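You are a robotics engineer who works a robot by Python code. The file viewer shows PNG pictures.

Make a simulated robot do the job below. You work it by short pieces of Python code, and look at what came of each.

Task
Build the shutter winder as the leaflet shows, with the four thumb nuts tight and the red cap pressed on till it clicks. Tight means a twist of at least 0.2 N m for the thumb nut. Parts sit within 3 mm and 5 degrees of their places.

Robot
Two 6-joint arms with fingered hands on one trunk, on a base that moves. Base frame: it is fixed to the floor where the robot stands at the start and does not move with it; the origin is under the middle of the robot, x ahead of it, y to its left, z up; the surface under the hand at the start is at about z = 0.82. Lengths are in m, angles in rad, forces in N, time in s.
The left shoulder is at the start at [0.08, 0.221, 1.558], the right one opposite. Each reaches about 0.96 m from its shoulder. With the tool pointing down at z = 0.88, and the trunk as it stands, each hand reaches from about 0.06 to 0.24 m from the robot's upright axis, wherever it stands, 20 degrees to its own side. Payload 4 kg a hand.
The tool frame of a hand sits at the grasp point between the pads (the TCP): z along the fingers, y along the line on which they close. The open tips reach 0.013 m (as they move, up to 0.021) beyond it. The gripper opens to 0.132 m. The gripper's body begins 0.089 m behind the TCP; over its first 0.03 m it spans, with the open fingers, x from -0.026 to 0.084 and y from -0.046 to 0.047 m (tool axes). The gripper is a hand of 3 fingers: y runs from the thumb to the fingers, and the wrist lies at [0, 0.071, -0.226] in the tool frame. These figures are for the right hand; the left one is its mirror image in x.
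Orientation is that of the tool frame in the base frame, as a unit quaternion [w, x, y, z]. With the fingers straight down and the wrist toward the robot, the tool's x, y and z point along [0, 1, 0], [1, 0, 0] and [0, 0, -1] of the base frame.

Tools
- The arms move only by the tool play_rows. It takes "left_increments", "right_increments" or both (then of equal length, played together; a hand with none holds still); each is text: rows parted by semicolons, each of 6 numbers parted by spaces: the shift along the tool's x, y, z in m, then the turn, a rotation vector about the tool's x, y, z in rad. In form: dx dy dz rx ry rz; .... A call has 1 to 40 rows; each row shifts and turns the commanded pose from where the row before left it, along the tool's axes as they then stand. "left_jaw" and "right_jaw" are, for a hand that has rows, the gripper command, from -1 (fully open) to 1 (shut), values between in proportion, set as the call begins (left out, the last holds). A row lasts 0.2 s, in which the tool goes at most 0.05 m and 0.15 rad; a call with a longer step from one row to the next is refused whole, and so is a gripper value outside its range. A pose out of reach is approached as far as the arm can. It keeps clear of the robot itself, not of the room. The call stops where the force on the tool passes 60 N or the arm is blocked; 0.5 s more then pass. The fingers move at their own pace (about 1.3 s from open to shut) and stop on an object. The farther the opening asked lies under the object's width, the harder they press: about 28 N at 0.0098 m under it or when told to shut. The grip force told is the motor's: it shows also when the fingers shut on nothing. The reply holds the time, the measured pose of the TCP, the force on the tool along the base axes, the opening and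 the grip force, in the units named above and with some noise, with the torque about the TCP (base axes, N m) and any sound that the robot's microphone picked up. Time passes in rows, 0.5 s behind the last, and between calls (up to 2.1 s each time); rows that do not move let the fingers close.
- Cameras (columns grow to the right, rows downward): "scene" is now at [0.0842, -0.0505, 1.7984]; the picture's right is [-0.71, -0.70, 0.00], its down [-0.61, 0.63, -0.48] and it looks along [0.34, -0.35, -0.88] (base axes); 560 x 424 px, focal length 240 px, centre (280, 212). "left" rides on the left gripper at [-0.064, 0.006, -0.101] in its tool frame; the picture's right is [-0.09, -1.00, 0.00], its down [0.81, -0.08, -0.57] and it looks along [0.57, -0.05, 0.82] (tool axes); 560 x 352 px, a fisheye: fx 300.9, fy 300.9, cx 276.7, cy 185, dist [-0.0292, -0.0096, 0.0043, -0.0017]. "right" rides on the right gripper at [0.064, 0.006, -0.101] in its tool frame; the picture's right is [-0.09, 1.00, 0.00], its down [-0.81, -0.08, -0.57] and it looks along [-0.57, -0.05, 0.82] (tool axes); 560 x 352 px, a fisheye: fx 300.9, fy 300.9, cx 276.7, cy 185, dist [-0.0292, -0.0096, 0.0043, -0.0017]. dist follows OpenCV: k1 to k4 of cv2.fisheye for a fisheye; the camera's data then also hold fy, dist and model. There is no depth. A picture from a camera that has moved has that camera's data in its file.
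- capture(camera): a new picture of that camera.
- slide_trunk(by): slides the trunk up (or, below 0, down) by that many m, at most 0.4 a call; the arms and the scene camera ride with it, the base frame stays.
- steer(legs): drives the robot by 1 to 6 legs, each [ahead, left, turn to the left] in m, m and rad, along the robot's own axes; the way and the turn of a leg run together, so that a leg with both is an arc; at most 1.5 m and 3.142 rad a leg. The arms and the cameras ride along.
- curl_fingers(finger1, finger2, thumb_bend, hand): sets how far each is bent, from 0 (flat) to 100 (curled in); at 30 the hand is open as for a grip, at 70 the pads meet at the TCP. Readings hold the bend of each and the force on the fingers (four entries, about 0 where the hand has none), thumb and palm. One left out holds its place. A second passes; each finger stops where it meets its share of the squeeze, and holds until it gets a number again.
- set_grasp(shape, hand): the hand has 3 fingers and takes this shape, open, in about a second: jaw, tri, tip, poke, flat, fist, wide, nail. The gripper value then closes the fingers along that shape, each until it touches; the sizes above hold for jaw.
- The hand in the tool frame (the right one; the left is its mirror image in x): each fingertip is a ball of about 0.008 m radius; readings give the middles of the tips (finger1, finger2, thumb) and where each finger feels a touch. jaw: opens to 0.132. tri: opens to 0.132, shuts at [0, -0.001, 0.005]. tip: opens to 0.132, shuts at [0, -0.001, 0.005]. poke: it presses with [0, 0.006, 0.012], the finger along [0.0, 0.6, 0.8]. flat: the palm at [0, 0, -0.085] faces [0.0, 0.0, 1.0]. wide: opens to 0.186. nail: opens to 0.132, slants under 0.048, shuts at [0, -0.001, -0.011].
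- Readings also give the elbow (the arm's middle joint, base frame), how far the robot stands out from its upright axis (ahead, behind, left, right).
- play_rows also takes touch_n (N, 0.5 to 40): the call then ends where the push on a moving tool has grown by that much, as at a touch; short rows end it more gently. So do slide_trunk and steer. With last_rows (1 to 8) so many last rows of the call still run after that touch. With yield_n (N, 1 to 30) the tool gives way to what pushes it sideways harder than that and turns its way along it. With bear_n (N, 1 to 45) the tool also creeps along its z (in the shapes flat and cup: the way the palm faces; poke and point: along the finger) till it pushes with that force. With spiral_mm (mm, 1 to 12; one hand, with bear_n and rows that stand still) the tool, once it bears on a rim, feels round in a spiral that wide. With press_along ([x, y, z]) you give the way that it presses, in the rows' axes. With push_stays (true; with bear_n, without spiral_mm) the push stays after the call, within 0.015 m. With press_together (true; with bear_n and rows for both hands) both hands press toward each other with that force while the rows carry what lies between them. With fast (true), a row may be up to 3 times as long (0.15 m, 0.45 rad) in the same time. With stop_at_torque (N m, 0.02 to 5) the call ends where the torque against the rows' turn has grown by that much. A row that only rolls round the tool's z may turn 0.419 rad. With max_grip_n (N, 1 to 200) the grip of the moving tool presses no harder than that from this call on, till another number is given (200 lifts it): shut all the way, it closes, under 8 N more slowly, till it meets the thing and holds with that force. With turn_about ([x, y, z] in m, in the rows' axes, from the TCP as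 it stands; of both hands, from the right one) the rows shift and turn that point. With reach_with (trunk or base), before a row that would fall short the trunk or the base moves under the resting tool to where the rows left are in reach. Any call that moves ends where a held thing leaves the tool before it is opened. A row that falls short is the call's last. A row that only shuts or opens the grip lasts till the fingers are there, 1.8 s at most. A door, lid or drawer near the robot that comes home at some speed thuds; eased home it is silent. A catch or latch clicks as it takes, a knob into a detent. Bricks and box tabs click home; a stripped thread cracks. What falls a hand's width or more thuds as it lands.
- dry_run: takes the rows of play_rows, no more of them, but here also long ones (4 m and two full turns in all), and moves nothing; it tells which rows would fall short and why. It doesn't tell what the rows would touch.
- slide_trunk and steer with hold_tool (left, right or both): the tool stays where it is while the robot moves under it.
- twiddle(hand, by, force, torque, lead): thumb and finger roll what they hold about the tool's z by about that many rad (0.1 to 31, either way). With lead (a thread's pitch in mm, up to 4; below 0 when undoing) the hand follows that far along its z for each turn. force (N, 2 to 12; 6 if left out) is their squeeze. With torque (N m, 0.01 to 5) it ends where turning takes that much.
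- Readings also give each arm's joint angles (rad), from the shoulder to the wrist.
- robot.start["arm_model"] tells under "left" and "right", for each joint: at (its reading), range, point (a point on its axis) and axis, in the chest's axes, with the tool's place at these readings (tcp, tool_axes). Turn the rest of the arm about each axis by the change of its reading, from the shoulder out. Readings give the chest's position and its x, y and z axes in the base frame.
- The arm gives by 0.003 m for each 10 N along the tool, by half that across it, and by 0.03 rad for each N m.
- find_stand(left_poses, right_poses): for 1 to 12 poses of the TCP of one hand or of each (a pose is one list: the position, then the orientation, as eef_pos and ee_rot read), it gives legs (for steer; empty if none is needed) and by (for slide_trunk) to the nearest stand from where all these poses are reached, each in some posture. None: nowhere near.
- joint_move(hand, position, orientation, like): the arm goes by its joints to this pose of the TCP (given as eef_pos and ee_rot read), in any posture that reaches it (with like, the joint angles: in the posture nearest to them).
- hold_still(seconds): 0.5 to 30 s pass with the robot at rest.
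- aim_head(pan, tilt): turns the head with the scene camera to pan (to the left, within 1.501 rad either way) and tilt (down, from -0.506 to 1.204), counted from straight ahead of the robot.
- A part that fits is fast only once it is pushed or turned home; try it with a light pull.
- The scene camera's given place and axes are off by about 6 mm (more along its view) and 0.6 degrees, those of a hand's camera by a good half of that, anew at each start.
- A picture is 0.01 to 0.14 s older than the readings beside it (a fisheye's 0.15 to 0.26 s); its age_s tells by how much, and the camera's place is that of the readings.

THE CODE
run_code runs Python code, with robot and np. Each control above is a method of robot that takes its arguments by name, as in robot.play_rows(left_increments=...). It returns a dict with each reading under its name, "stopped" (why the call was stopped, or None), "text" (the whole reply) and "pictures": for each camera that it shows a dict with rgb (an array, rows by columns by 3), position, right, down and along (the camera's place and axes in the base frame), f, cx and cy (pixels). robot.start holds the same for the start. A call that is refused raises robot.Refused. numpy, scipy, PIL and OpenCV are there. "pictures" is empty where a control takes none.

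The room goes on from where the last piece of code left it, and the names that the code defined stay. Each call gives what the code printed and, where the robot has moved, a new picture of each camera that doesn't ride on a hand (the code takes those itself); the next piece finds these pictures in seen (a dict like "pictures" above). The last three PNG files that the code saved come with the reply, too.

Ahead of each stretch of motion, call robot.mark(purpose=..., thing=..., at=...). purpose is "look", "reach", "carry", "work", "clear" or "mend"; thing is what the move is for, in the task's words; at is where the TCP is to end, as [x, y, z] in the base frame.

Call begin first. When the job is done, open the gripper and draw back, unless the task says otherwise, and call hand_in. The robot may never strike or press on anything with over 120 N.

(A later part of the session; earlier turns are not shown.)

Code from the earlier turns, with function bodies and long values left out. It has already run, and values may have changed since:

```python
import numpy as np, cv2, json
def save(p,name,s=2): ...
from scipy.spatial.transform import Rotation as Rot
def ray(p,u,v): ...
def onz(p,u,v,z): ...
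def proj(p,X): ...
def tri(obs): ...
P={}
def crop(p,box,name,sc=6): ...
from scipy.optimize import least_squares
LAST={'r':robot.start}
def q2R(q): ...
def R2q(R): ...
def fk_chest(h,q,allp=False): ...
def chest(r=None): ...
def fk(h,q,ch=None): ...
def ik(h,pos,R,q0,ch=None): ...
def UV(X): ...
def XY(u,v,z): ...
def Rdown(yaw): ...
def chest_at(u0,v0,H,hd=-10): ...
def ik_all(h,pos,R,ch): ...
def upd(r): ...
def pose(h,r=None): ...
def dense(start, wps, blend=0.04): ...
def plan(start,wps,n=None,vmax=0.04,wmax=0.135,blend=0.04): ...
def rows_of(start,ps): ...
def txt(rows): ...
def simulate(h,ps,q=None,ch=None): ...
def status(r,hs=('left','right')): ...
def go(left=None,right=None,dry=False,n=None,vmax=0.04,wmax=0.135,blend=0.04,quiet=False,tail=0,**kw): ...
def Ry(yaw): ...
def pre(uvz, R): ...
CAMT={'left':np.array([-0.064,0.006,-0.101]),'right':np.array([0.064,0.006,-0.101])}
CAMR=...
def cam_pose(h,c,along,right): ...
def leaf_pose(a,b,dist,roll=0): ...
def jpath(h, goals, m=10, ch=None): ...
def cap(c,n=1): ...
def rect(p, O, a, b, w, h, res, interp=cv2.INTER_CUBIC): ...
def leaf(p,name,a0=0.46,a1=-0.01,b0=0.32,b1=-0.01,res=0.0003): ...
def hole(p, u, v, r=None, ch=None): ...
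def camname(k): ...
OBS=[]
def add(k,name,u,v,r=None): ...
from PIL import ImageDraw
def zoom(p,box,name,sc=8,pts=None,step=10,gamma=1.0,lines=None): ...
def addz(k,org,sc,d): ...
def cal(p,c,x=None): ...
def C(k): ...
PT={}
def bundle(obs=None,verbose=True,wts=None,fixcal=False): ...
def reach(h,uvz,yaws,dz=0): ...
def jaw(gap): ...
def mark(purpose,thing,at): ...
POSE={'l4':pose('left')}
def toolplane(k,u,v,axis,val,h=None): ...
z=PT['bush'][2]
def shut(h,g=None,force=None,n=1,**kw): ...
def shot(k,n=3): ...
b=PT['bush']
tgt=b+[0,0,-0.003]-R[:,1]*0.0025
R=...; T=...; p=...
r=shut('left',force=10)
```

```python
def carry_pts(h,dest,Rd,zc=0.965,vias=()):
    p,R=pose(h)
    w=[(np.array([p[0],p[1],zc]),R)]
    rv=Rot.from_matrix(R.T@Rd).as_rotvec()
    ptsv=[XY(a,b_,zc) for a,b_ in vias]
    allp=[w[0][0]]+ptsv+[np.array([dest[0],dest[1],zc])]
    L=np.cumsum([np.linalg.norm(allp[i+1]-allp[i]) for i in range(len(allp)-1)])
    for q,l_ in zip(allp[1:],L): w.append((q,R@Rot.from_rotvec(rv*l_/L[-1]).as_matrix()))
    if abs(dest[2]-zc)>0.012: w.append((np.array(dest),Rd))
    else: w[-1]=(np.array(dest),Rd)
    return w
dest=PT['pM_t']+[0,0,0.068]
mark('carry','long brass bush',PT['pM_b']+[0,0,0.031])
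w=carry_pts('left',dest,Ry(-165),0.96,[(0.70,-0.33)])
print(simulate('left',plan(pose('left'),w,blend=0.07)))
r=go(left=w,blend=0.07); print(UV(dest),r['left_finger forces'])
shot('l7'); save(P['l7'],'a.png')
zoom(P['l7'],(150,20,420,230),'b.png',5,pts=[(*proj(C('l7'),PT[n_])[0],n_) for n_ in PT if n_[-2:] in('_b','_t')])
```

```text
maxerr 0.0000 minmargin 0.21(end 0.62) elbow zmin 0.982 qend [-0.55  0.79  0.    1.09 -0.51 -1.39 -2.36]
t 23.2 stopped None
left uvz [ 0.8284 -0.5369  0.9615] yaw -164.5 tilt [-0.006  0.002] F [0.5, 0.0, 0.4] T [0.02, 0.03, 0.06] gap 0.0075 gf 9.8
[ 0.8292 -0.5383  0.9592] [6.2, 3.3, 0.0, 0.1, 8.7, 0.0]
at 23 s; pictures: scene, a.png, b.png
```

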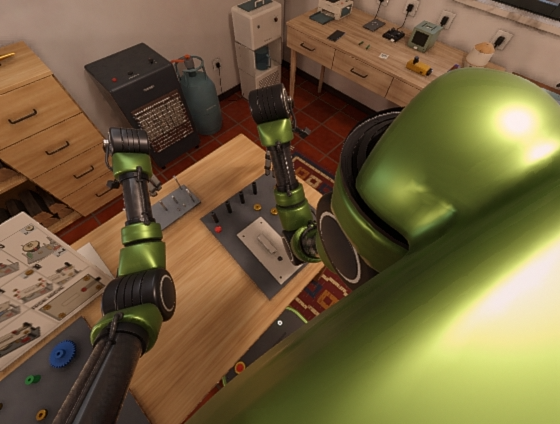

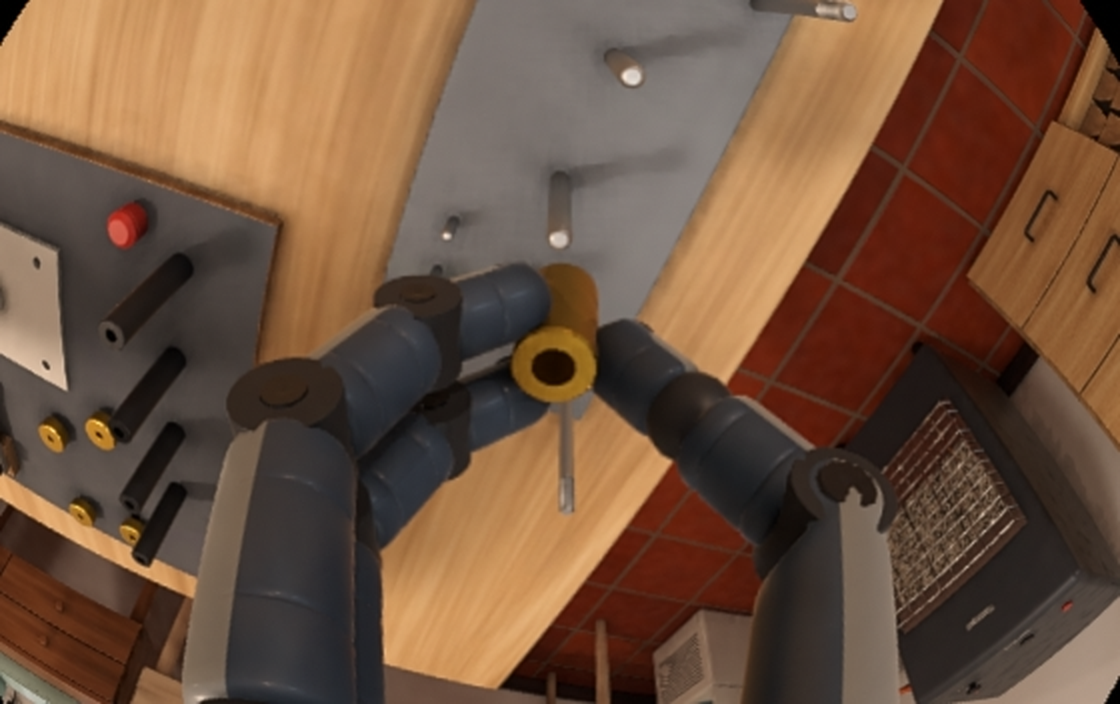

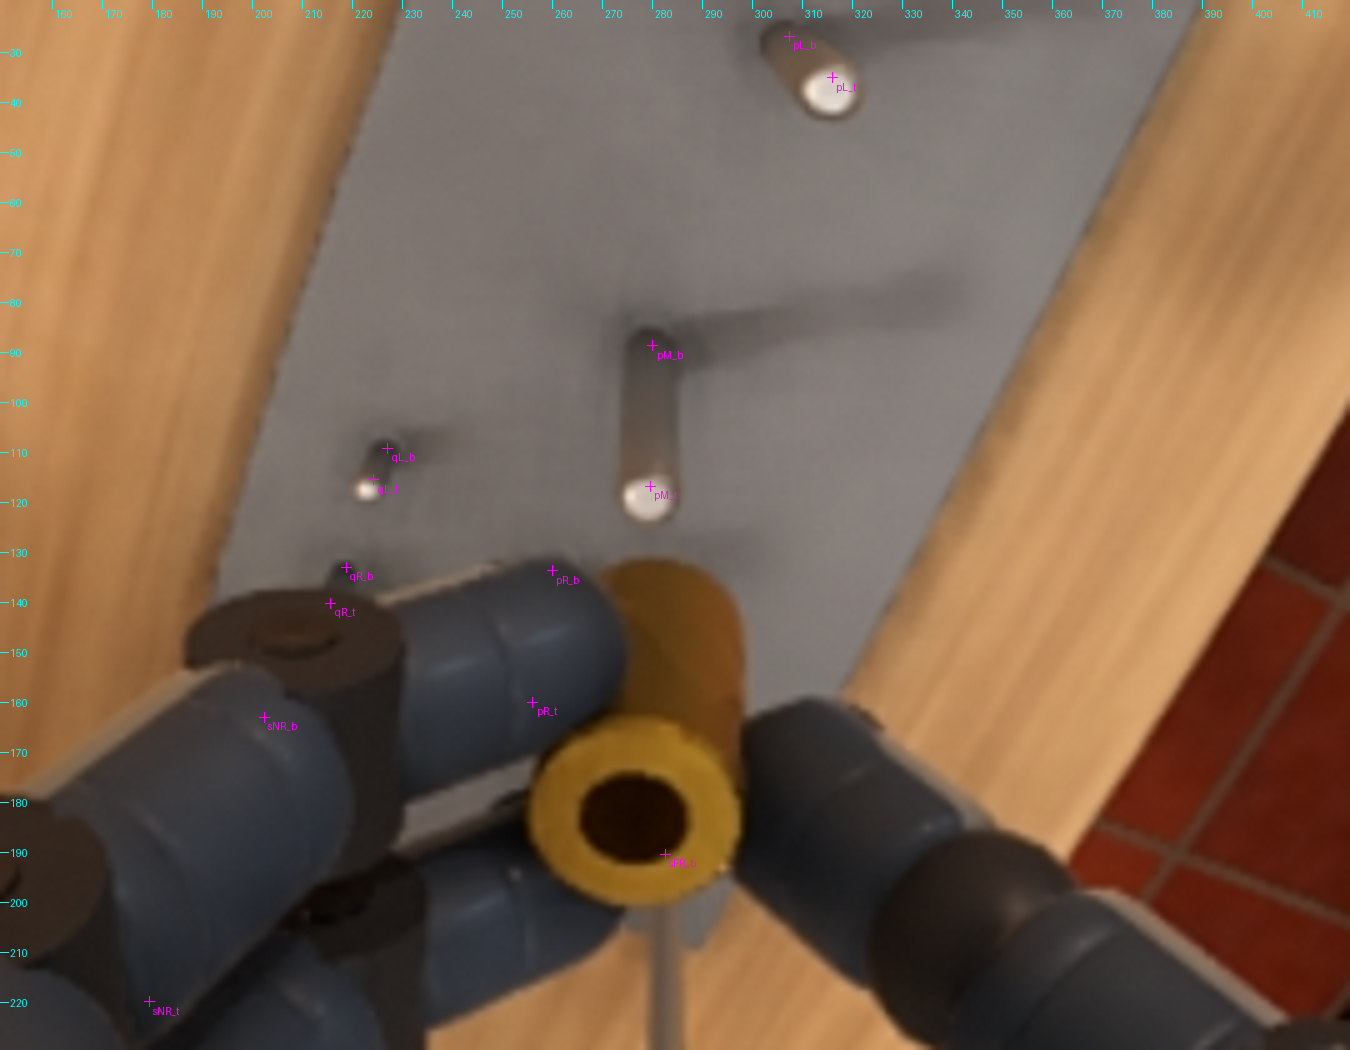

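```python
addz('l7',(150,20),5,dict(pM_t=(648,499),pM_b=(651,349),pL_t=(829,91),pL_b=(783,44),qL_t=(366,490),qL_b=(385,452)))
add('l7','sFL_t',424,5.7); add('l7','sFR_t',283.2,253)
WT={'r1':0.8,'r2':0.8,'l2':0.7,'l1':0.8}
_=bundle(verbose=0.1,wts=WT)
for n_ in ('pM_t','pM_b','pL_t','bush'): print(n_,UV(PT[n_]))
from scipy.ndimage import map_coordinates, gaussian_filter
def basis(a):
    a=a/np.linalg.norm(a); e1=np.cross(a,[0,1,0.]); e1/=np.linalg.norm(e1); return e1,np.cross(a,e1)
def model_pts(c,a,feats,campos):
    # c top centre, a unit axis pointing down; feats: ('full',d,r) ('near',d,r) ('far',d,r) ('side',d0,d1,r); returns points and tangents
    v=campos-c; v=v-a*(v@a); D=np.linalg.norm(v); e1=v/D; e2=np.cross(a,e1); pts=[];tan=[];idx=[]
    for j,f in enumerate(feats):
        if f[0]=='side':
            _,d0,d1,r_=f[:4]; th=np.arccos(min(1,r_/D))
            for sg in (f[4:] or (1,-1)):
                for d in np.linspace(d0,d1,10):
                    pts.append(c+a*d+r_*(np.cos(th)*e1+sg*np.sin(th)*e2)); tan.append(a); idx.append(j)
        else:
            kind,d,r_=f[:3]
            angs={'full':np.linspace(0,2*np.pi,36,endpoint=False),'near':np.linspace(-1.35,1.35,20),'far':np.pi+np.linspace(-1.35,1.35,20)}[kind]
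            for t in angs:
                pts.append(c+a*d+r_*(np.cos(t)*e1+np.sin(t)*e2)); tan.append(-np.sin(t)*e1+np.cos(t)*e2); idx.append(j)
    return np.array(pts),np.array(tan),np.array(idx)
def snap(p,pts,tan,w=2.5,thr=3.0):
    uv=proj(p,pts); t2=proj(p,pts+tan*1e-4)-uv; t2/=np.linalg.norm(t2,axis=1)[:,None]; nr=np.stack([-t2[:,1],t2[:,0]],1)
    ts=np.arange(-w-0.25,w+0.26,0.25); S=uv[:,None,:]+ts[None,:,None]*nr[:,None,:]
    if '_g' not in p: p['_g']=gaussian_filter(np.sqrt(p['rgb'].astype(float))*16,(0.5,0.5,0))
    prof=sum(np.stack([map_coordinates(p['_g'][...,c],[S[...,1]+k*t2[:,None,1],S[...,0]+k*t2[:,None,0]],order=3,mode='nearest') for c in range(3)],-1) for k in (-0.7,0.7))/2
    G=np.linalg.norm(prof[:,2:]-prof[:,:-2],axis=-1)*2; i=G.argmax(1); ok=(i>0)&(i<G.shape[1]-1)&(G.max(1)>thr)
    ii=np.clip(i,1,G.shape[1]-2); ar=np.arange(len(i)); a_,b_,c_=G[ar,ii-1],G[ar,ii],G[ar,ii+1]
    t=ts[1:-1][ii]+0.25*np.clip(0.5*(a_-c_)/np.minimum(a_-2*b_+c_,-1e-9),-1,1)
    ok&=(uv[:,0]>2)&(uv[:,0]<557)&(uv[:,1]>2)&(uv[:,1]<349)
    return uv+t[:,None]*nr,nr,ok
TIPS={}
def fingermask(k,pts,p):
    # True where a fingertip (ball + last link) hides the point
    if k not in TIPS: return np.zeros(len(pts),bool)
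    T,R=POSE[k]; o=p['position']; hid=np.zeros(len(pts),bool)
    for t in TIPS[k]:
        t=np.array(t)
        for s_ in np.linspace(0,1,6):
            q=T+R@(t+s_*np.array([0,np.sign(t[1] if abs(t[1])>1e-3 else 1)*0.016,-0.022]))
            d=pts-o; L=np.linalg.norm(d,axis=1); d=d/L[:,None]; al=d@(q-o); dist=np.linalg.norm((q-o)-d*al[:,None],axis=1)
            hid|=(dist<0.0108)&(al<L+0.003)
    return hid
def fitcyl(k,c0,featfn,dims,a0=(0,0,-1.),sz=0.0003,stilt=0.05,sdim=None,name='a.png',w=2.5,sc=10,show=True,thr=3.0,sxy=0.01):
    p=C(k); c0=np.array(c0,float); a0=np.array(a0,float); e1,e2=basis(a0); dims=np.array(dims,float)
    sd=np.full(len(dims),1e-6) if sdim is None else np.maximum(sdim,1e-6)
    x=np.zeros(5+len(dims))
    def un(x):
        a=a0+x[3]*e1+x[4]*e2; return c0+x[:3],a/np.linalg.norm(a),featfn(*(dims+x[5:]))
    for it in range(6):
        pts,tan,idx=model_pts(*un(x),p['position']); E,nr,ok=snap(p,pts,tan,w if it<3 else 1.25,thr); ok&=~fingermask(k,pts,p)
        def f(x):
            pts,_,_=model_pts(*un(x),p['position'])
            return np.r_[(((proj(p,pts)-E)*nr).sum(1)/0.4)[ok],x[:2]/sxy,x[2]/sz*3,x[3:5]/stilt*3,x[5:]/sd*3]
        def rho(z):
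            n_=ok.sum(); out=np.stack([z.copy(),np.ones_like(z),np.zeros_like(z)]); t=1+z[:n_]
            out[0,:n_]=np.log(t); out[1,:n_]=1/t; out[2,:n_]=-1/t**2; return out
        s_=least_squares(f,x,loss=rho,x_scale=np.r_[[1e-3]*3,[1e-2]*2,[1e-3]*len(dims)]); x=s_.x
    c,a,ft=un(x); pts,tan,idx=model_pts(c,a,ft,p['position']); uv=proj(p,pts)
    if show:
        lo=uv.min(0)-12; hi=uv.max(0)+12; x0,y0=np.round(lo).astype(int); im=zoom(p,(x0,y0,*hi),None,sc,gamma=0.7); d=ImageDraw.Draw(im)
        for q,e,o in zip(uv,E,ok):
            X,Y=(q-[x0,y0]+0.5)*sc; d.ellipse([X-1.5,Y-1.5,X+1.5,Y+1.5],fill=(0,255,0) if o else (255,0,0))
        im.save(name)
    print('fit top',UV(c),'axis',np.round(UV(a)[:2],3),'dims',np.round((dims+x[5:])*1000,2),'n',ok.sum(),'rms',np.round(np.median(np.abs(s_.fun[:ok.sum()]))*0.4,2))
    return c,a,dims+x[5:]
tube=lambda ro,ri,L:[('full',0,ro),('full',0,ri),('near',L,ro),('side',0.004,L-0.002,ro)]
c5,a5,dB=fitcyl('l5',PT['bush'],tube,[0.0086,0.0042,0.033],sz=0.0001,stilt=0.0005,sdim=[0.002,0.002,0.005],name='a.png')
def tool_of(k):
    # tool pose from the picture's nominal camera place
    h=camname(k); p=P[k]; Rc=np.stack([p['right'],p['down'],p['along']],1); U_,_,Vt=np.linalg.svd(Rc); R=U_@Vt@CAMR[h].T
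    return np.array(p['position'])-R@CAMT[h],R
T5,R5=tool_of('l5'); T7,R7=tool_of('l7'); zt=(R5.T@(c5-T5))[2]; print('tool z of top',zt)
TIPS['l7']=r['left_fingertips']
u,v=hole(P['l7'],276.5,183,14); c0=onz(C('l7'),u,v,T7[2]-zt)
c7,a7,_=fitcyl('l7',c0,tube,dB,sz=0.001,name='b.png',w=4)
print('in hand',R7.T@(c7-T7),R7.T@a7,'bottom',UV(c7+a7*dB[2]))
```

```text
cal [ 0.3 -2.8 -2.3 -2.7 -8.9 -2.8  2.2 -2.4  0.8  1.1  2.7  1.3] 
sd  [0.7 1.2 1.5 2.7 1.8 1.7 1.1 1.4 1.6 2.2 2.  2.1] odo [-2.1  1.8  0.5]
{'l1': 0.59, 'l2': 0.3, 'l3': 0.27, 'l4': 0.26, 'l5': 0.13, 'l7': 0.2, 'left0': 0.1, 'r1': 0.26, 'r2': 0.43, 'r3': 0.08, 'right0': 0.1}
pM_t [ 0.8289 -0.539   0.8928]
pM_b [ 0.8289 -0.5389  0.8311]
pL_t [ 0.8297 -0.4849  0.8911]
bush [ 0.6675 -0.1507  0.8596]
fit top [ 0.6672 -0.1507  0.8596] axis [-0. -0.] dims [ 8.44  4.21 33.75] n 104 rms 0.2
tool z of top -0.0013429738749343805
fit top [ 0.828  -0.5381  0.9629] axis [ 0.062 -0.016] dims [ 8.44  4.21 33.75] n 66 rms 0.18
in hand [ 0.0014  0.0008 -0.002 ] [ 0.0314 -0.0622  0.9976] bottom [ 0.83   -0.5386  0.9292]
at 23 s; pictures: a.png, b.png
```

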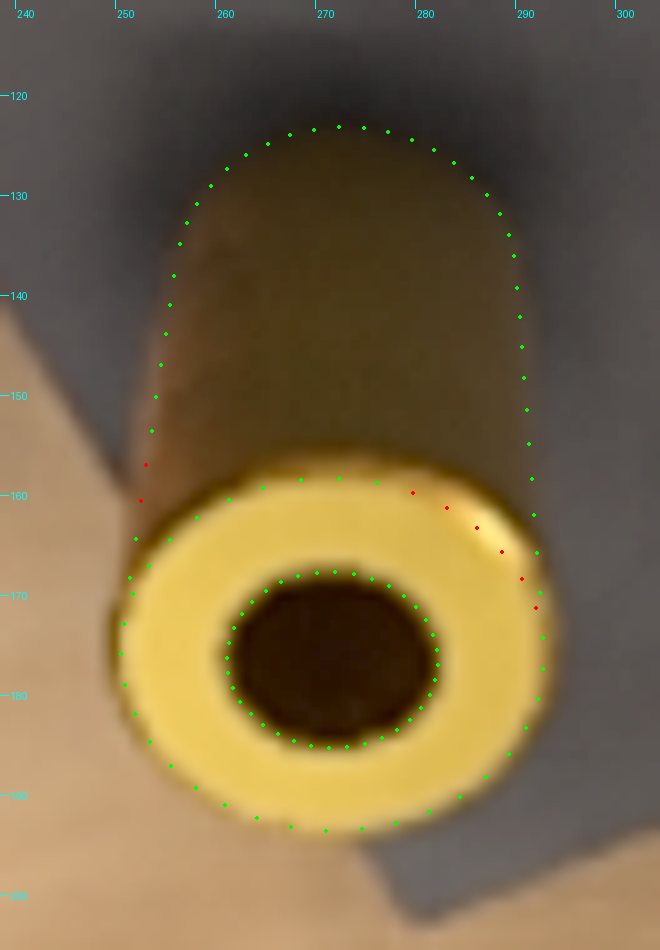

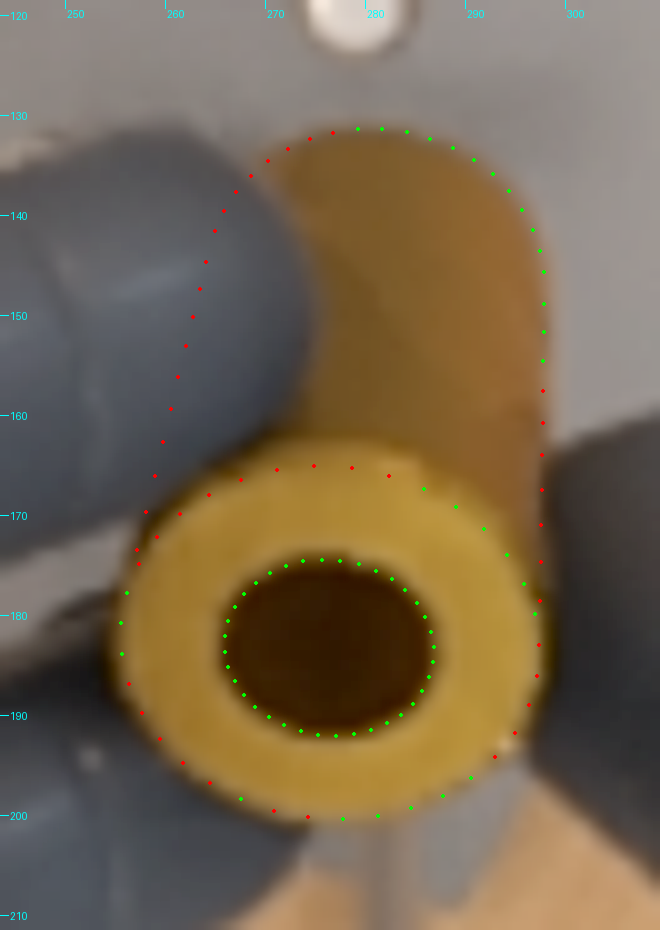

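```python
CAMT={'left':np.array([-0.0642,0.006,-0.1013]),'right':np.array([0.0642,0.006,-0.1013])}
CAMR['left']=Rot.from_rotvec([0.0005,0.002,0]).as_matrix()@CAMR['left']
def tool_from(p,h):
    Rc=np.stack([p['right'],p['down'],p['along']],1); U_,_,Vt=np.linalg.svd(Rc); R=U_@Vt@CAMR[h].T
    return np.array(p['position'])-R@CAMT[h],R
def pose(h,r=None):
    if r is not None: return np.array(r[h+'_eef_pos'],float),q2R(r[h+'_ee_rot'])
    return tool_from(robot.capture(camera=h)['pictures'][h],h)
def shot(k,n=3):
    h=camname(k); P[k]=cap(h,n); POSE[k]=tool_from(P[k],h); TIPS[k]=LAST['r'][h+'_fingertips']; return P[k]
HELD={}
def hold(h,k,c,a):
    T,R=tool_of(k); HELD[h]=(R.T@(c-T),R.T@a); print('in hand',HELD[h])
def aligned(h,top,R=None):
    # tool pose that puts the held part's top centre at top, with its axis plumb
    c,a=HELD[h]; R=pose(h)[1] if R is None else R
    aw=R@a; v=np.cross(aw,[0,0,-1.]); ang=np.arcsin(np.linalg.norm(v)); 
    R2=Rot.from_rotvec(v/max(np.linalg.norm(v),1e-9)*ang).as_matrix()@R
    return np.array(top)-R2@c,R2
def where(h,L=0):
    T,R=pose(h); c,a=HELD[h]; return T+R@(c+a*L),R@a
hold('left','l7',c7,a7)
LB=0.033
r=go(left=[aligned('left',PT['pM_t']+[0,0,LB+0.004])])
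print('bottom',UV(where('left',LB)[0]),where('left')[1],'pin',UV(PT['pM_t']))
shot('l8'); zoom(P['l8'],(200,60,360,220),'a.png',6,pts=[(*proj(C('l8'),PT[n_])[0],n_) for n_ in ('pM_b','pM_t','qL_t')])
```

```text
in hand (array([ 0.0014,  0.0007, -0.0024]), array([ 0.0334, -0.0627,  0.9975]))
t 24.5 stopped None
left uvz [ 0.8325 -0.5367  0.9262] yaw -164.6 tilt [-0.059  0.011] F [0.6, 0.4, 0.6] T [0.0, 0.0, 0.0] gap 0.0076 gf 9.5
bottom [ 0.8315 -0.5394  0.8965] [ 0.0076 -0.0072 -0.9999] pin [ 0.8289 -0.539   0.8928]
at 25 s; pictures: scene, a.png
```

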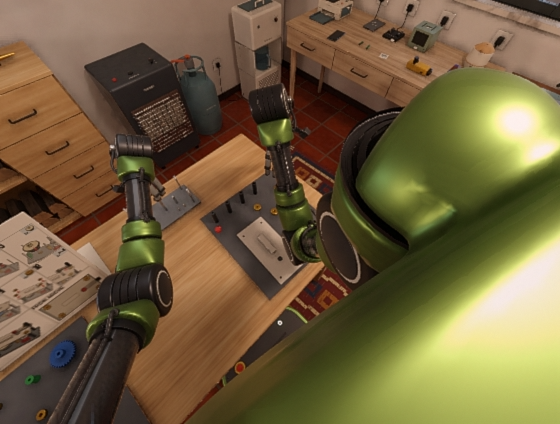

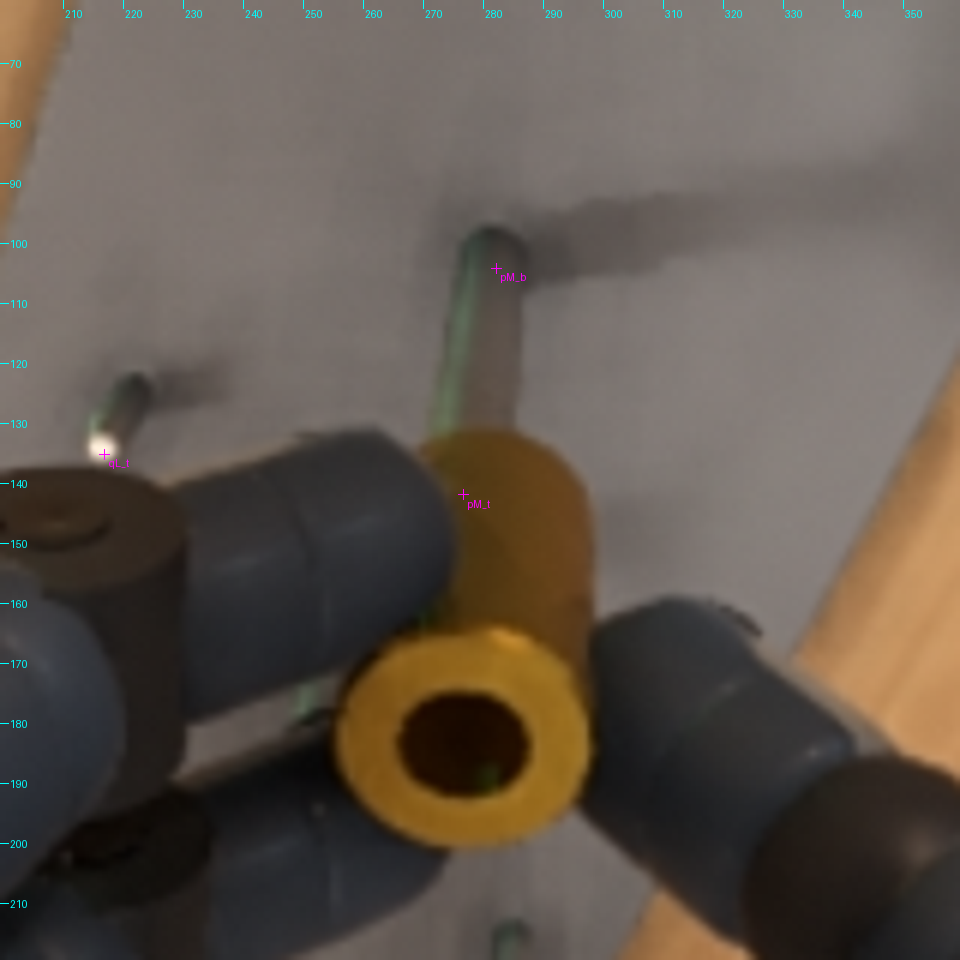

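```python
addz('l8',(200,60),6,dict(pM_b=(491,257),qL_t=(101,447),qL_b=(136,392)))
_=bundle(verbose=0.1,wts=WT)
u,v=hole(P['l8'],276.5,183,14); c8,a8,_=fitcyl('l8',where('left')[0],tube,dB,a0=where('left')[1],sz=0.001,name='b.png',w=3,show=False)
hold('left','l8',c8,a8)
print('bottom',UV(where('left',LB)[0]),'pin',UV(PT['pM_t']))
r=go(left=[aligned('left',PT['pM_t']+[0,0,LB+0.002])],n=2)
print('bottom',UV(where('left',LB)[0]),where('left')[1],'pin',UV(PT['pM_t']))
```

```text
cal [ 0.3 -2.3 -2.6 -2.1 -8.6 -2.7  2.1 -2.   0.4  1.3  3.2  1.4] 
sd  [0.7 1.2 1.5 2.6 1.8 1.7 1.1 1.3 1.5 2.2 2.  2.1] odo [-2.2  1.8  0.6]
{'l1': 0.59, 'l2': 0.32, 'l3': 0.31, 'l4': 0.27, 'l5': 0.13, 'l7': 0.2, 'l8': 0.31, 'left0': 0.1, 'r1': 0.26, 'r2': 0.44, 'r3': 0.08, 'right0': 0.08}
fit top [ 0.8316 -0.5394  0.9301] axis [ 0.005 -0.001] dims [ 8.44  4.21 33.75] n 70 rms 0.21
in hand (array([ 0.0017,  0.0005, -0.003 ]), array([ 0.0276, -0.0605,  0.9978]))
bottom [ 0.8317 -0.5394  0.8971] pin [ 0.8286 -0.5386  0.8938]
t 25.3 stopped None
left uvz [ 0.8296 -0.539   0.9252] yaw -164.6 tilt [-0.065  0.017] F [-0.2, 0.2, -0.4] T [0.01, 0.0, -0.02] gap 0.0076 gf 9.8
bottom [ 0.8303 -0.5396  0.8946] [ 0.0019  0.0083 -1.    ] pin [ 0.8286 -0.5386  0.8938]
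at 25 s; pictures: scene
```

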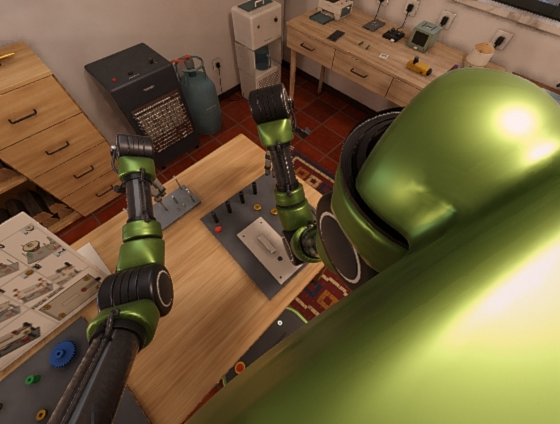

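```python
def show_pose(h,r):
    T,R=pose(h,r); T2,R2=pose(h); print('read',UV(T),UV(R[:,2])[:2],'cam',UV(T2),UV(R2[:,2])[:2])
show_pose('left',r)
for i in range(3):
    r=upd(robot.hold_still(seconds=0.5)); show_pose('left',r); shot('lt%d'%i,2); print(hole({'rgb':255-P['lt%d'%i]['rgb']},216,135,5),proj(C('lt%d'%i),PT['qL_t']),r['left_joint angles'])
print(robot.capture(camera='left')['text'], r['text'])
```

```text
read [ 0.8296 -0.539   0.9252] [-0.0647  0.0173] cam [ 0.8301 -0.5381  0.9246] [-0.0652  0.019 ]
read [ 0.8295 -0.5389  0.925 ] [-0.0647  0.0173] cam [ 0.8299 -0.538   0.9244] [-0.0656  0.019 ]
(219.289422703512, 136.79969004068488) [[218.1041 137.4006]] [-0.546, 0.803, 0.0, 0.983, -0.494, -1.363, -2.339]
read [ 0.8295 -0.5389  0.925 ] [-0.063   0.0162] cam [ 0.8299 -0.538   0.9245] [-0.0656  0.019 ]
(219.2493203854448, 136.84116504456895) [[218.1388 137.3323]] [-0.546, 0.803, 0.0, 0.983, -0.494, -1.363, -2.339]
read [ 0.8295 -0.5389  0.9251] [-0.063   0.0162] cam [ 0.83   -0.538   0.9245] [-0.0655  0.0189]
(219.3009980029841, 136.8712574823228) [[217.9855 137.2724]] [-0.546, 0.805, 0.0, 0.983, -0.494, -1.363, -2.339]
taken t: 26.8
left_eef_pos: [0.7233, -0.6748, 0.9251]
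left_ee_rot: [0.01, 0.739, -0.673, -0.031]
left_ft_force: [0.1, 0.4, -1.3]
left_mean force: [0.0, -0.1, -0.66]
left_torque: [0.02, -0.02, -0.01]
left_finger_gap: 0.0083
left_finger_force: 10.4
left_shape: tip
left_bend: [69.0, 70.0, 66.0]
left_finger forces: [7.5, 2.9, 0.1, 0.0, 9.4, 0.0]
left_fingertips: [[-0.0112, 0.0102, 0.0053], [0.0118, 0.0081, 0.0048], [0.0007, -0.0135, 0.0037]]
left_touch: [[-0.0084, 0.0055, 0.004], [0.0075, 0.0047, 0.0053], [0.0001, -0.0082, 0.0047]]
left_joint angles: [-0.546, 0.805, 0.0, 0.983, -0.494, -1.363, -2.339]
left_elbow: [0.4048, -0.4724, 1.1188]
right_eef_pos: [0.432, -0.9698, 1.0339]
right_ee_rot: [0.0, -0.125, 0.992, -0.001]
right_ft_force: [0.0, 0.2, -0.2]
right_mean force: [-0.27, -0.02, 0.3]
right_torque: [0.0, 0.0, 0.01]
right_finger_gap: 0.132
right_finger_force: 0.0
right_shape: jaw
right_bend: [30.0, 30.0, 30.0]
right_finger forces: [0.0, 0.0, 0.1, 0.0, 0.0, 0.0]
right_fingertips: [[0.0118, 0.0742, 0.0053], [-0.012, 0.0743, 0.0042], [-0.0004, -0.0756, 0.0038]]
right_joint angles: [0.412, 0.265, 0.0, 2.255, -0.463, -1.925, -2.71]
right_elbow: [0.2149, -0.7849, 0.9957]
trunk travel left (down, up): [-0.601, 0.239]
robot x, y, heading: [0.0648, -0.4783, -0.18]
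stands out: [0.745, 0.29, 0.337, 0.499]
chest position: [0.0728, -0.4629, 1.3526]
chest axes: [[0.9835, -0.1808, -0.0029], [0.1807, 0.9835, -0.012], [0.005, 0.0113, 0.9999]]
head pan, tilt: [-0.796, 1.063]
at 27 s; pictures: scene
```

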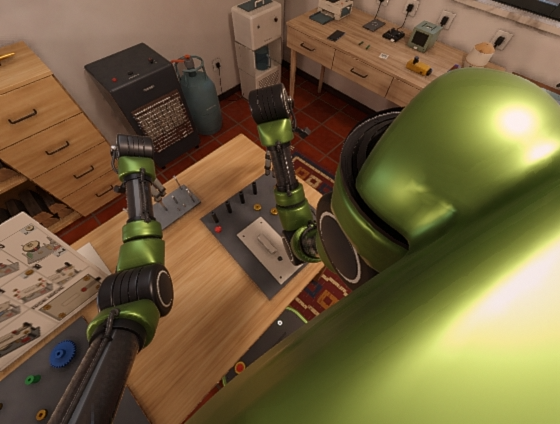

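```python
shot('l9',4)
Hp=PT['pM_t'][2]-PT['pM_b'][2]
pinf=lambda r_:[('near',Hp,r_),('side',0.03,Hp-0.002,r_)]
cp,ap,dp=fitcyl('l9',PT['pM_t'],pinf,[0.0036],sz=0.00001,stilt=0.0001,sdim=[0.001],name='a.png',w=3,thr=1.5)
c9,a9,_=fitcyl('l9',where('left')[0],tube,dB,a0=where('left')[1],sz=0.0005,name='b.png',w=3)
print('bottom',UV(c9+a9*LB),'pin',UV(cp))
```

```text
fit top [ 0.8294 -0.538   0.8938] axis [-0. -0.] dims [3.96] n 40 rms 0.15
fit top [ 0.8307 -0.54    0.9276] axis [-0.021  0.027] dims [ 8.44  4.21 33.75] n 71 rms 0.27
bottom [ 0.83   -0.5391  0.8947] pin [ 0.8294 -0.538   0.8938]
at 27 s; pictures: a.png, b.png
```

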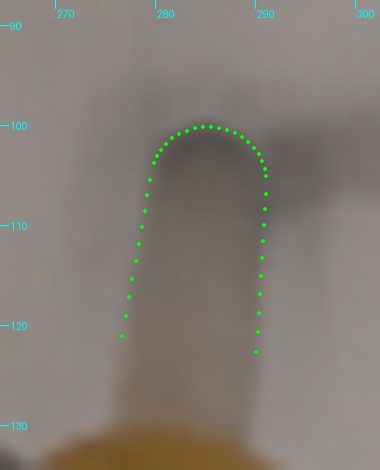

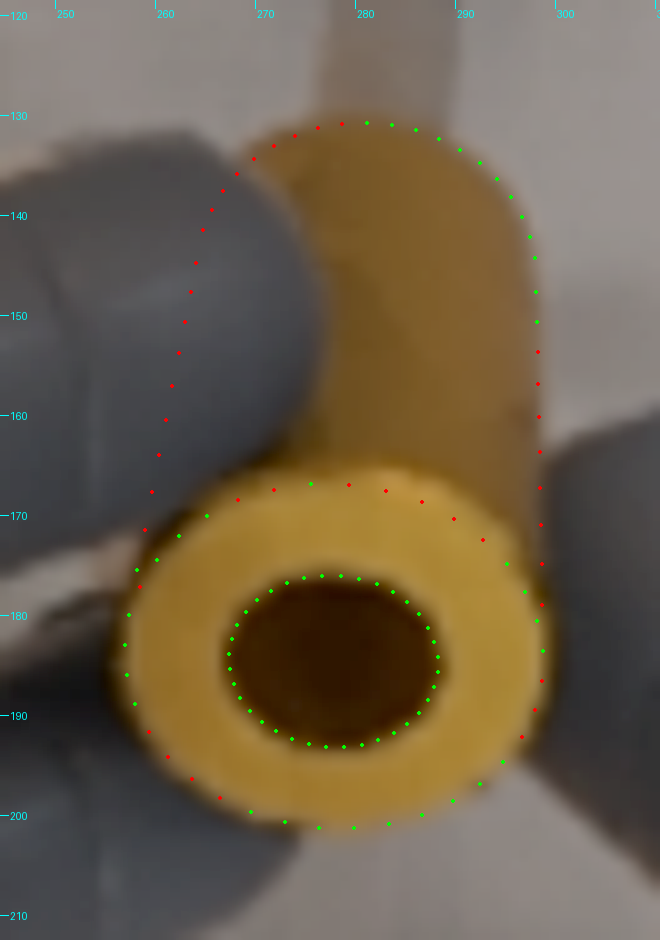

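```python
def slide(h,dxy,dz,touch=3.0,step=0.005,first=0.0,**kw):
    # first a lateral correction, then straight down by dz, ending at a touch
    T,R=pose(h); ps=[]; p=T.copy()
    if dxy is not None:
        p=p+np.r_[dxy[:2],-first]; ps+= [(p,R),(p,R)]
    n=max(1,int(np.ceil((dz-first)/step)))
    for i in range(n): ps.append((p-[0,0,(dz-first)*(i+1)/n],R))
    r=upd(robot.play_rows(**{h+'_increments':txt(rows_of((T,R),ps))},touch_n=touch,**kw)); status(r,(h,))
    print('moved',UV(pose(h)[0]-T)*1000); return r
hold('left','l9',c9,a9)
r=slide('left',cp-(c9+a9*LB),0.0645)
print('bottom',UV(where('left',LB)[0]),'plate',PT['pM_b'][2],r['left_finger forces'])
shot('l10'); zoom(P['l10'],(200,60,360,240),'a.png',5)
```

```text
in hand (array([ 0.002 ,  0.    , -0.0032]), array([ 0.0037, -0.0451,  0.999 ]))
t 29.5 stopped stopped in row 11 (left hand): the force on the tool changed by as much as was asked; the commanded pose now lies on the row's line, as far along as the tool got
left uvz [ 0.8281 -0.537   0.8917] yaw -164.6 tilt [-0.064  0.019] F [1.0, 2.7, -1.1] T [-0.01, -0.04, 0.02] gap 0.0084 gf 10.1
moved [ -1.0461   0.5414 -33.3213]
bottom [ 0.8289 -0.5386  0.8613] plate 0.8315068142668258 [7.2, 2.0, 0.0, 0.0, 9.7, 0.1]
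at 29 s; pictures: scene, a.png
```

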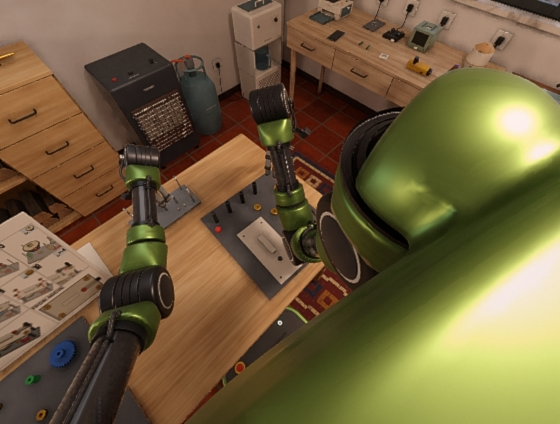

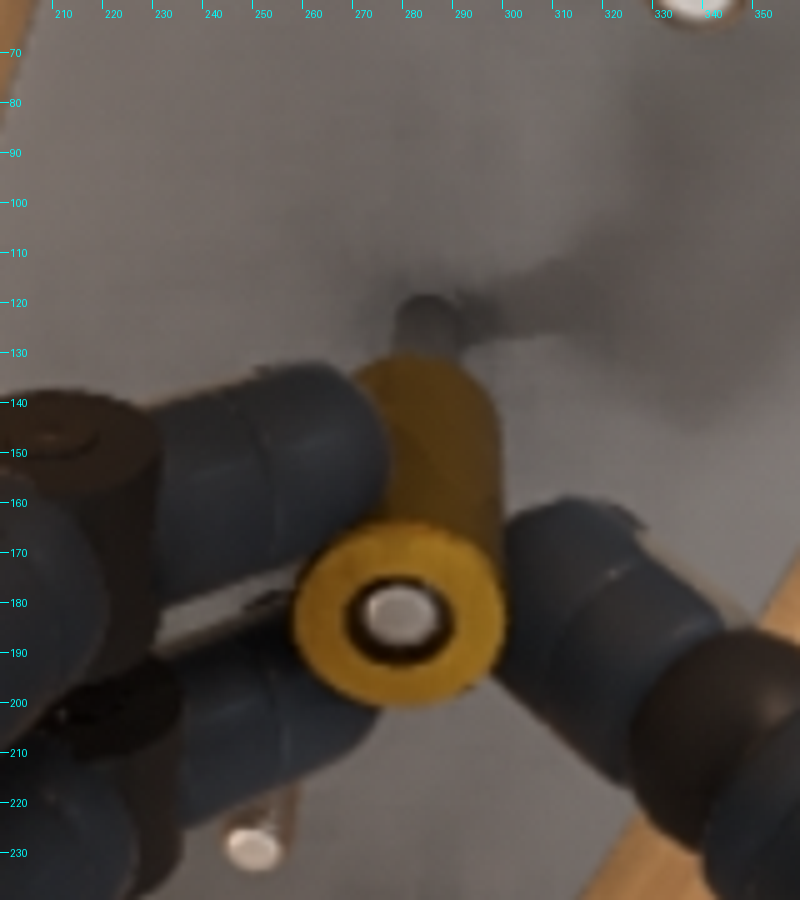

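```python
r=slide('left',np.array([0.0002,0.0006]),0.031,touch=6)
print('bottom',UV(where('left',LB)[0]),'plate',PT['pM_b'][2],r['left_finger forces'])
shot('l11'); zoom(P['l11'],(200,60,360,260),'a.png',5,pts=[(*proj(C('l11'),PT[n_])[0],n_) for n_ in ('pM_b','pM_t','pR_t','qL_t')])
```

```text
t 31.7 stopped None
left uvz [ 0.8282 -0.5367  0.8641] yaw -164.6 tilt [-0.066  0.016] F [-0.3, 2.4, 0.1] T [0.0, 0.01, 0.0] gap 0.0084 gf 10.3
moved [ -1.2675  -0.2545 -28.8961]
bottom [ 0.8277 -0.5389  0.8324] plate 0.8315068142668258 [7.6, 2.4, 0.1, 0.1, 8.8, 0.0]
at 32 s; pictures: scene, a.png
```

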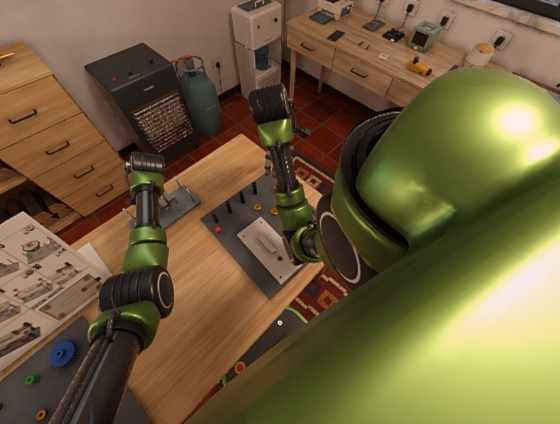

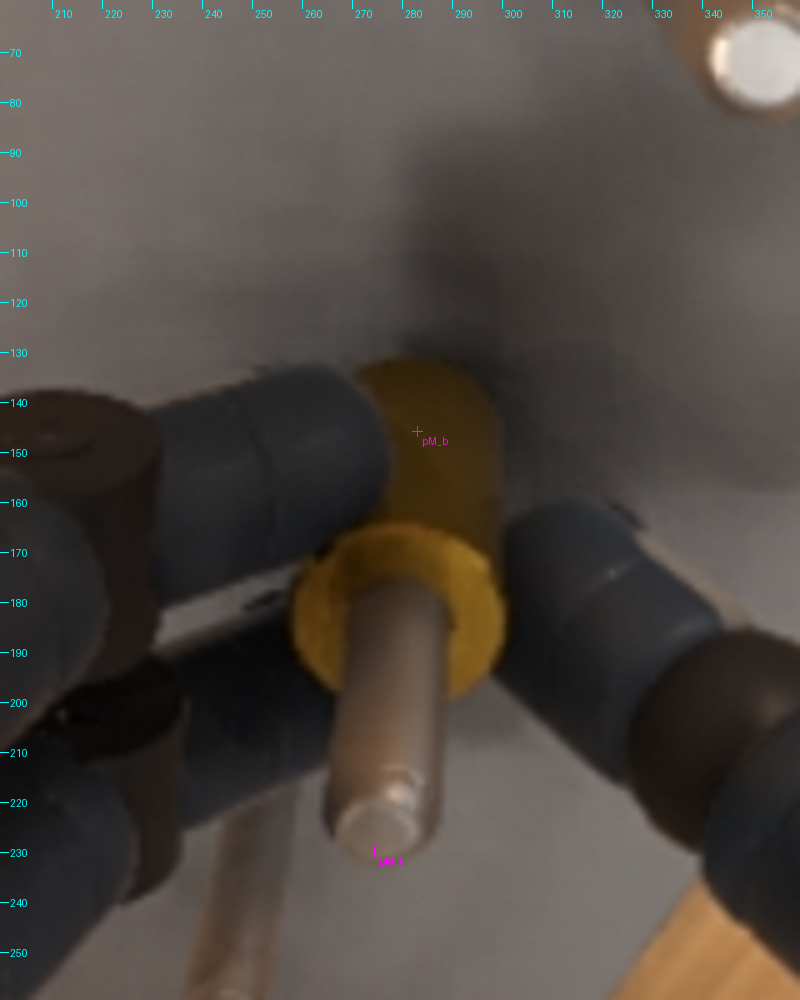

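```python
addz('l10',(200,60),5,dict(pM_t=(401,614),pR_t=(253,849),pM_b=(428,329)))
addz('l11',(200,60),5,dict(pM_t=(376,829),pL_t=(766,60)))
_=bundle(verbose=0.1,wts=WT)
for n_ in ('pM_t','pM_b','pL_t','pR_t','w1','w2'): print(n_,UV(PT[n_]))
def go2(h,wps,head=0,dry=False,vmax=0.04,blend=0.04,n=None,tail=0,**kw):
    st=pose(h); ps=plan(st,wps,n,vmax,0.135,blend); rows=[np.zeros(6)]*head+rows_of(st,ps)+[np.zeros(6)]*tail
    sim=simulate(h,ps)
    if dry or float(sim.split()[1])>0.002: print(len(rows),sim); print(robot.dry_run(**{h+'_increments':txt(rows)})['text'][:400]); return
    r=upd(robot.play_rows(**{h+'_increments':txt(rows)},**kw)); status(r,(h,)); print('  err mm',np.round(UV(pose(h)[0]-wps[-1][0])*1000,1),sim); return r
def release(h,gap,up,thing,head=2,**kw):
    T,R=pose(h); mark('clear',thing,T+[0,0,up])
    return go2(h,[(T+[0,0,up],R)],head=head,**{h+'_jaw':jaw(gap)},**kw)
T,R=pose('left')
mark('clear','long brass bush',[T[0],T[1],0.94])
r=upd(robot.play_rows(left_increments=txt([np.zeros(6)]*2),left_jaw=jaw(0.036)))
shot('l12'); zoom(P['l12'],(200,60,360,260),'a.png',5)
w1=PT['w1']; dest=w1+[0,0,0.055]
mark('reach','short brass washer',w1)
w=carry_pts('left',dest,Ry(-110),0.945,[(0.69,-0.32)])
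r=go2('left',w,blend=0.06)
shot('l13'); save(P['l13'],'b.png')
```

```text
cal [ 0.2 -2.4 -2.4 -1.  -8.  -2.8  2.1 -1.9  1.1  2.2  2.9  1.4] 
sd  [0.7 1.1 1.5 2.2 1.6 1.6 1.1 1.3 1.5 2.2 2.  2.1] odo [-2.2  1.5  0.7]
{'l1': 0.63, 'l10': 0.52, 'l11': 0.4, 'l2': 0.32, 'l3': 0.31, 'l4': 0.28, 'l5': 0.12, 'l7': 0.23, 'l8': 0.38, 'left0': 0.1, 'r1': 0.26, 'r2': 0.44, 'r3': 0.08, 'right0': 0.07}
pM_t [ 0.829  -0.5387  0.8918]
pM_b [ 0.8289 -0.5386  0.8301]
pL_t [ 0.8298 -0.4844  0.8906]
pR_t [ 0.8281 -0.5828  0.8756]
w1 [0.6451 0.069  0.8387]
w2 [ 0.5522 -0.0019  0.8387]
t 38.5 stopped None
left uvz [0.6459 0.0713 0.8923] yaw -110.3 tilt [-0.007 -0.005] F [0.2, -0.5, -0.2] T [0.0, 0.01, 0.01] gap 0.0358 gf 0.1
  err mm [ 0.1  2.5 -1.2] maxerr 0.0000 minmargin 0.24(end 0.46) elbow zmin 0.989 qend [ 0.53  0.26  0.    1.79 -0.44 -1.48 -2.54]
at 39 s; pictures: scene, a.png, b.png
```

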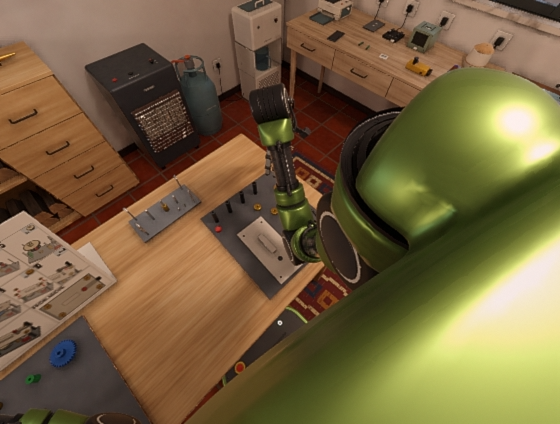

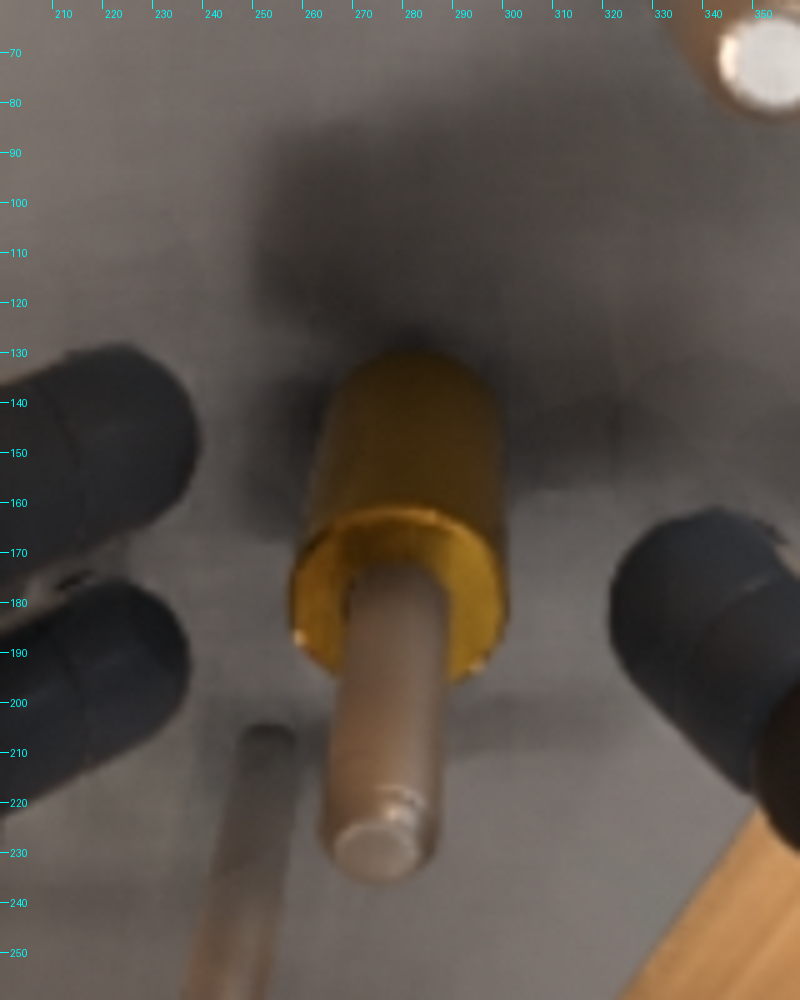

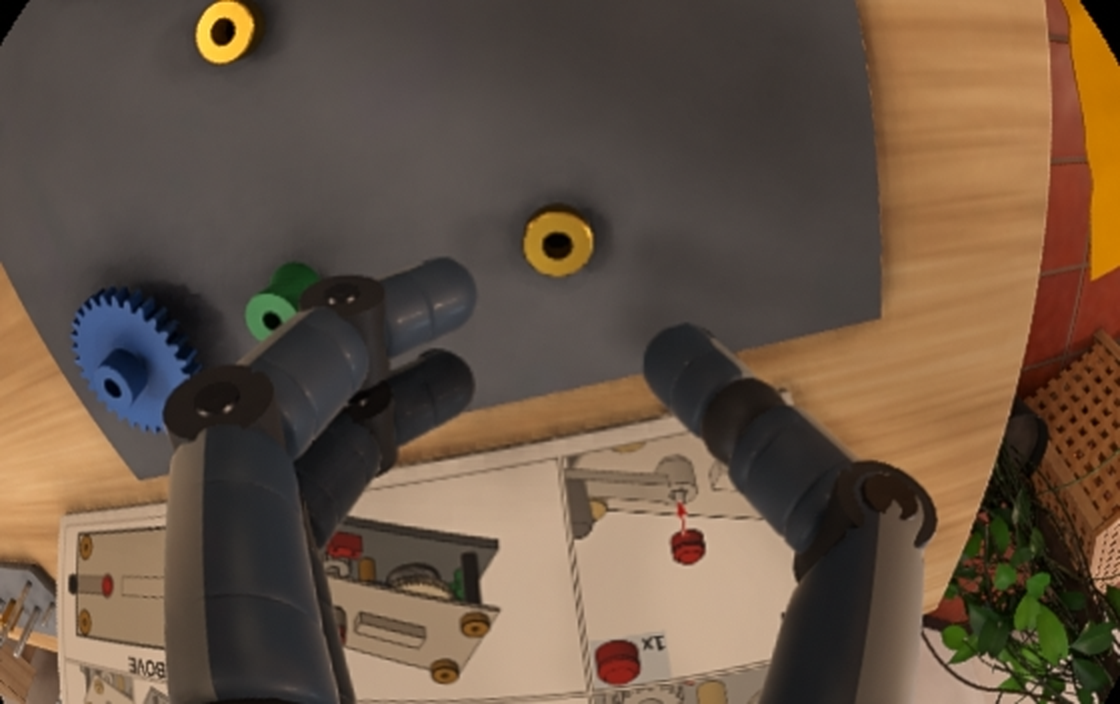

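```python
shot('l14'); print(robot.capture(camera='left')['taken'])
for k in ('l13','l14'): print(k,hole(P[k],278,122,10),UV(POSE[k][0]),P[k]['age_s'],proj(C(k),PT['w1']))
print(UV(POSE['l12'][0]),UV(POSE['l11'][0]))
OBS[:]=[o for o in OBS if o[0] not in('l11','l10')]
addz('l12',(200,60),5,dict(pM_t=(376,849),pL_t=(776,64),pR_b=(268,747)))
add('l14','w2',111,15.5,9); add('l14','green1',135.5,159.5,7); add('l14','blue',55.5,193,7)
c,a,dW=fitcyl('l14',PT['w1'],lambda ro,ri,L:[('full',0,ro),('full',0,ri),('near',L,ro)],[0.0095,0.0043,0.012],sz=0.0001,stilt=0.0005,sdim=[0.002,0.001,0.004])
add('l14','w1',*proj(C('l14'),c)[0])
_=bundle(verbose=0.1,wts=WT)
for n_ in ('pM_t','pM_b','pL_t','pR_t','w1','w2','green1','blue'): print(n_,UV(PT[n_]))
```

```text
l13 (278.2894980333109, 122.36342431975298) [0.6452 0.0716 0.8925] 0.166 [[274.8762 125.0165]]
l14 (278.2899164365843, 122.36670685904959) [0.6452 0.0716 0.8925] 0.166 [[274.8762 125.0165]]
[ 0.8286 -0.5384  0.8621] [ 0.8277 -0.5377  0.8623]
fit top [0.6441 0.0713 0.8387] axis [0. 0.] dims [9.38 4.06 9.43] n 75 rms 0.13
cal [-0.3 -2.4 -3.2 -3.4 -7.  -1.7  2.5 -0.8 -0.1  2.4  2.4  1. ] 
sd  [0.6 1.1 1.5 2.1 1.5 1.4 0.8 1.2 1.5 2.  1.6 2. ] odo [-1.4  1.4  0.1]
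{'l1': 1.04, 'l12': 0.12, 'l14': 0.16, 'l2': 0.35, 'l3': 0.23, 'l4': 0.29, 'l5': 0.2, 'l7': 0.2, 'l8': 0.35, 'left0': 0.11, 'r1': 0.24, 'r2': 0.45, 'r3': 0.08, 'right0': 0.17}
pM_t [ 0.8286 -0.5384  0.8946]
pM_b [ 0.8286 -0.5383  0.832 ]
pL_t [ 0.8297 -0.4844  0.8929]
pR_t [ 0.8274 -0.5821  0.8767]
w1 [0.6448 0.0707 0.8373]
w2 [ 0.551  -0.001   0.8373]
green1 [ 0.638  -0.0169  0.8506]
blue [ 0.6391 -0.096   0.8582]
at 39 s; pictures: a.png
```

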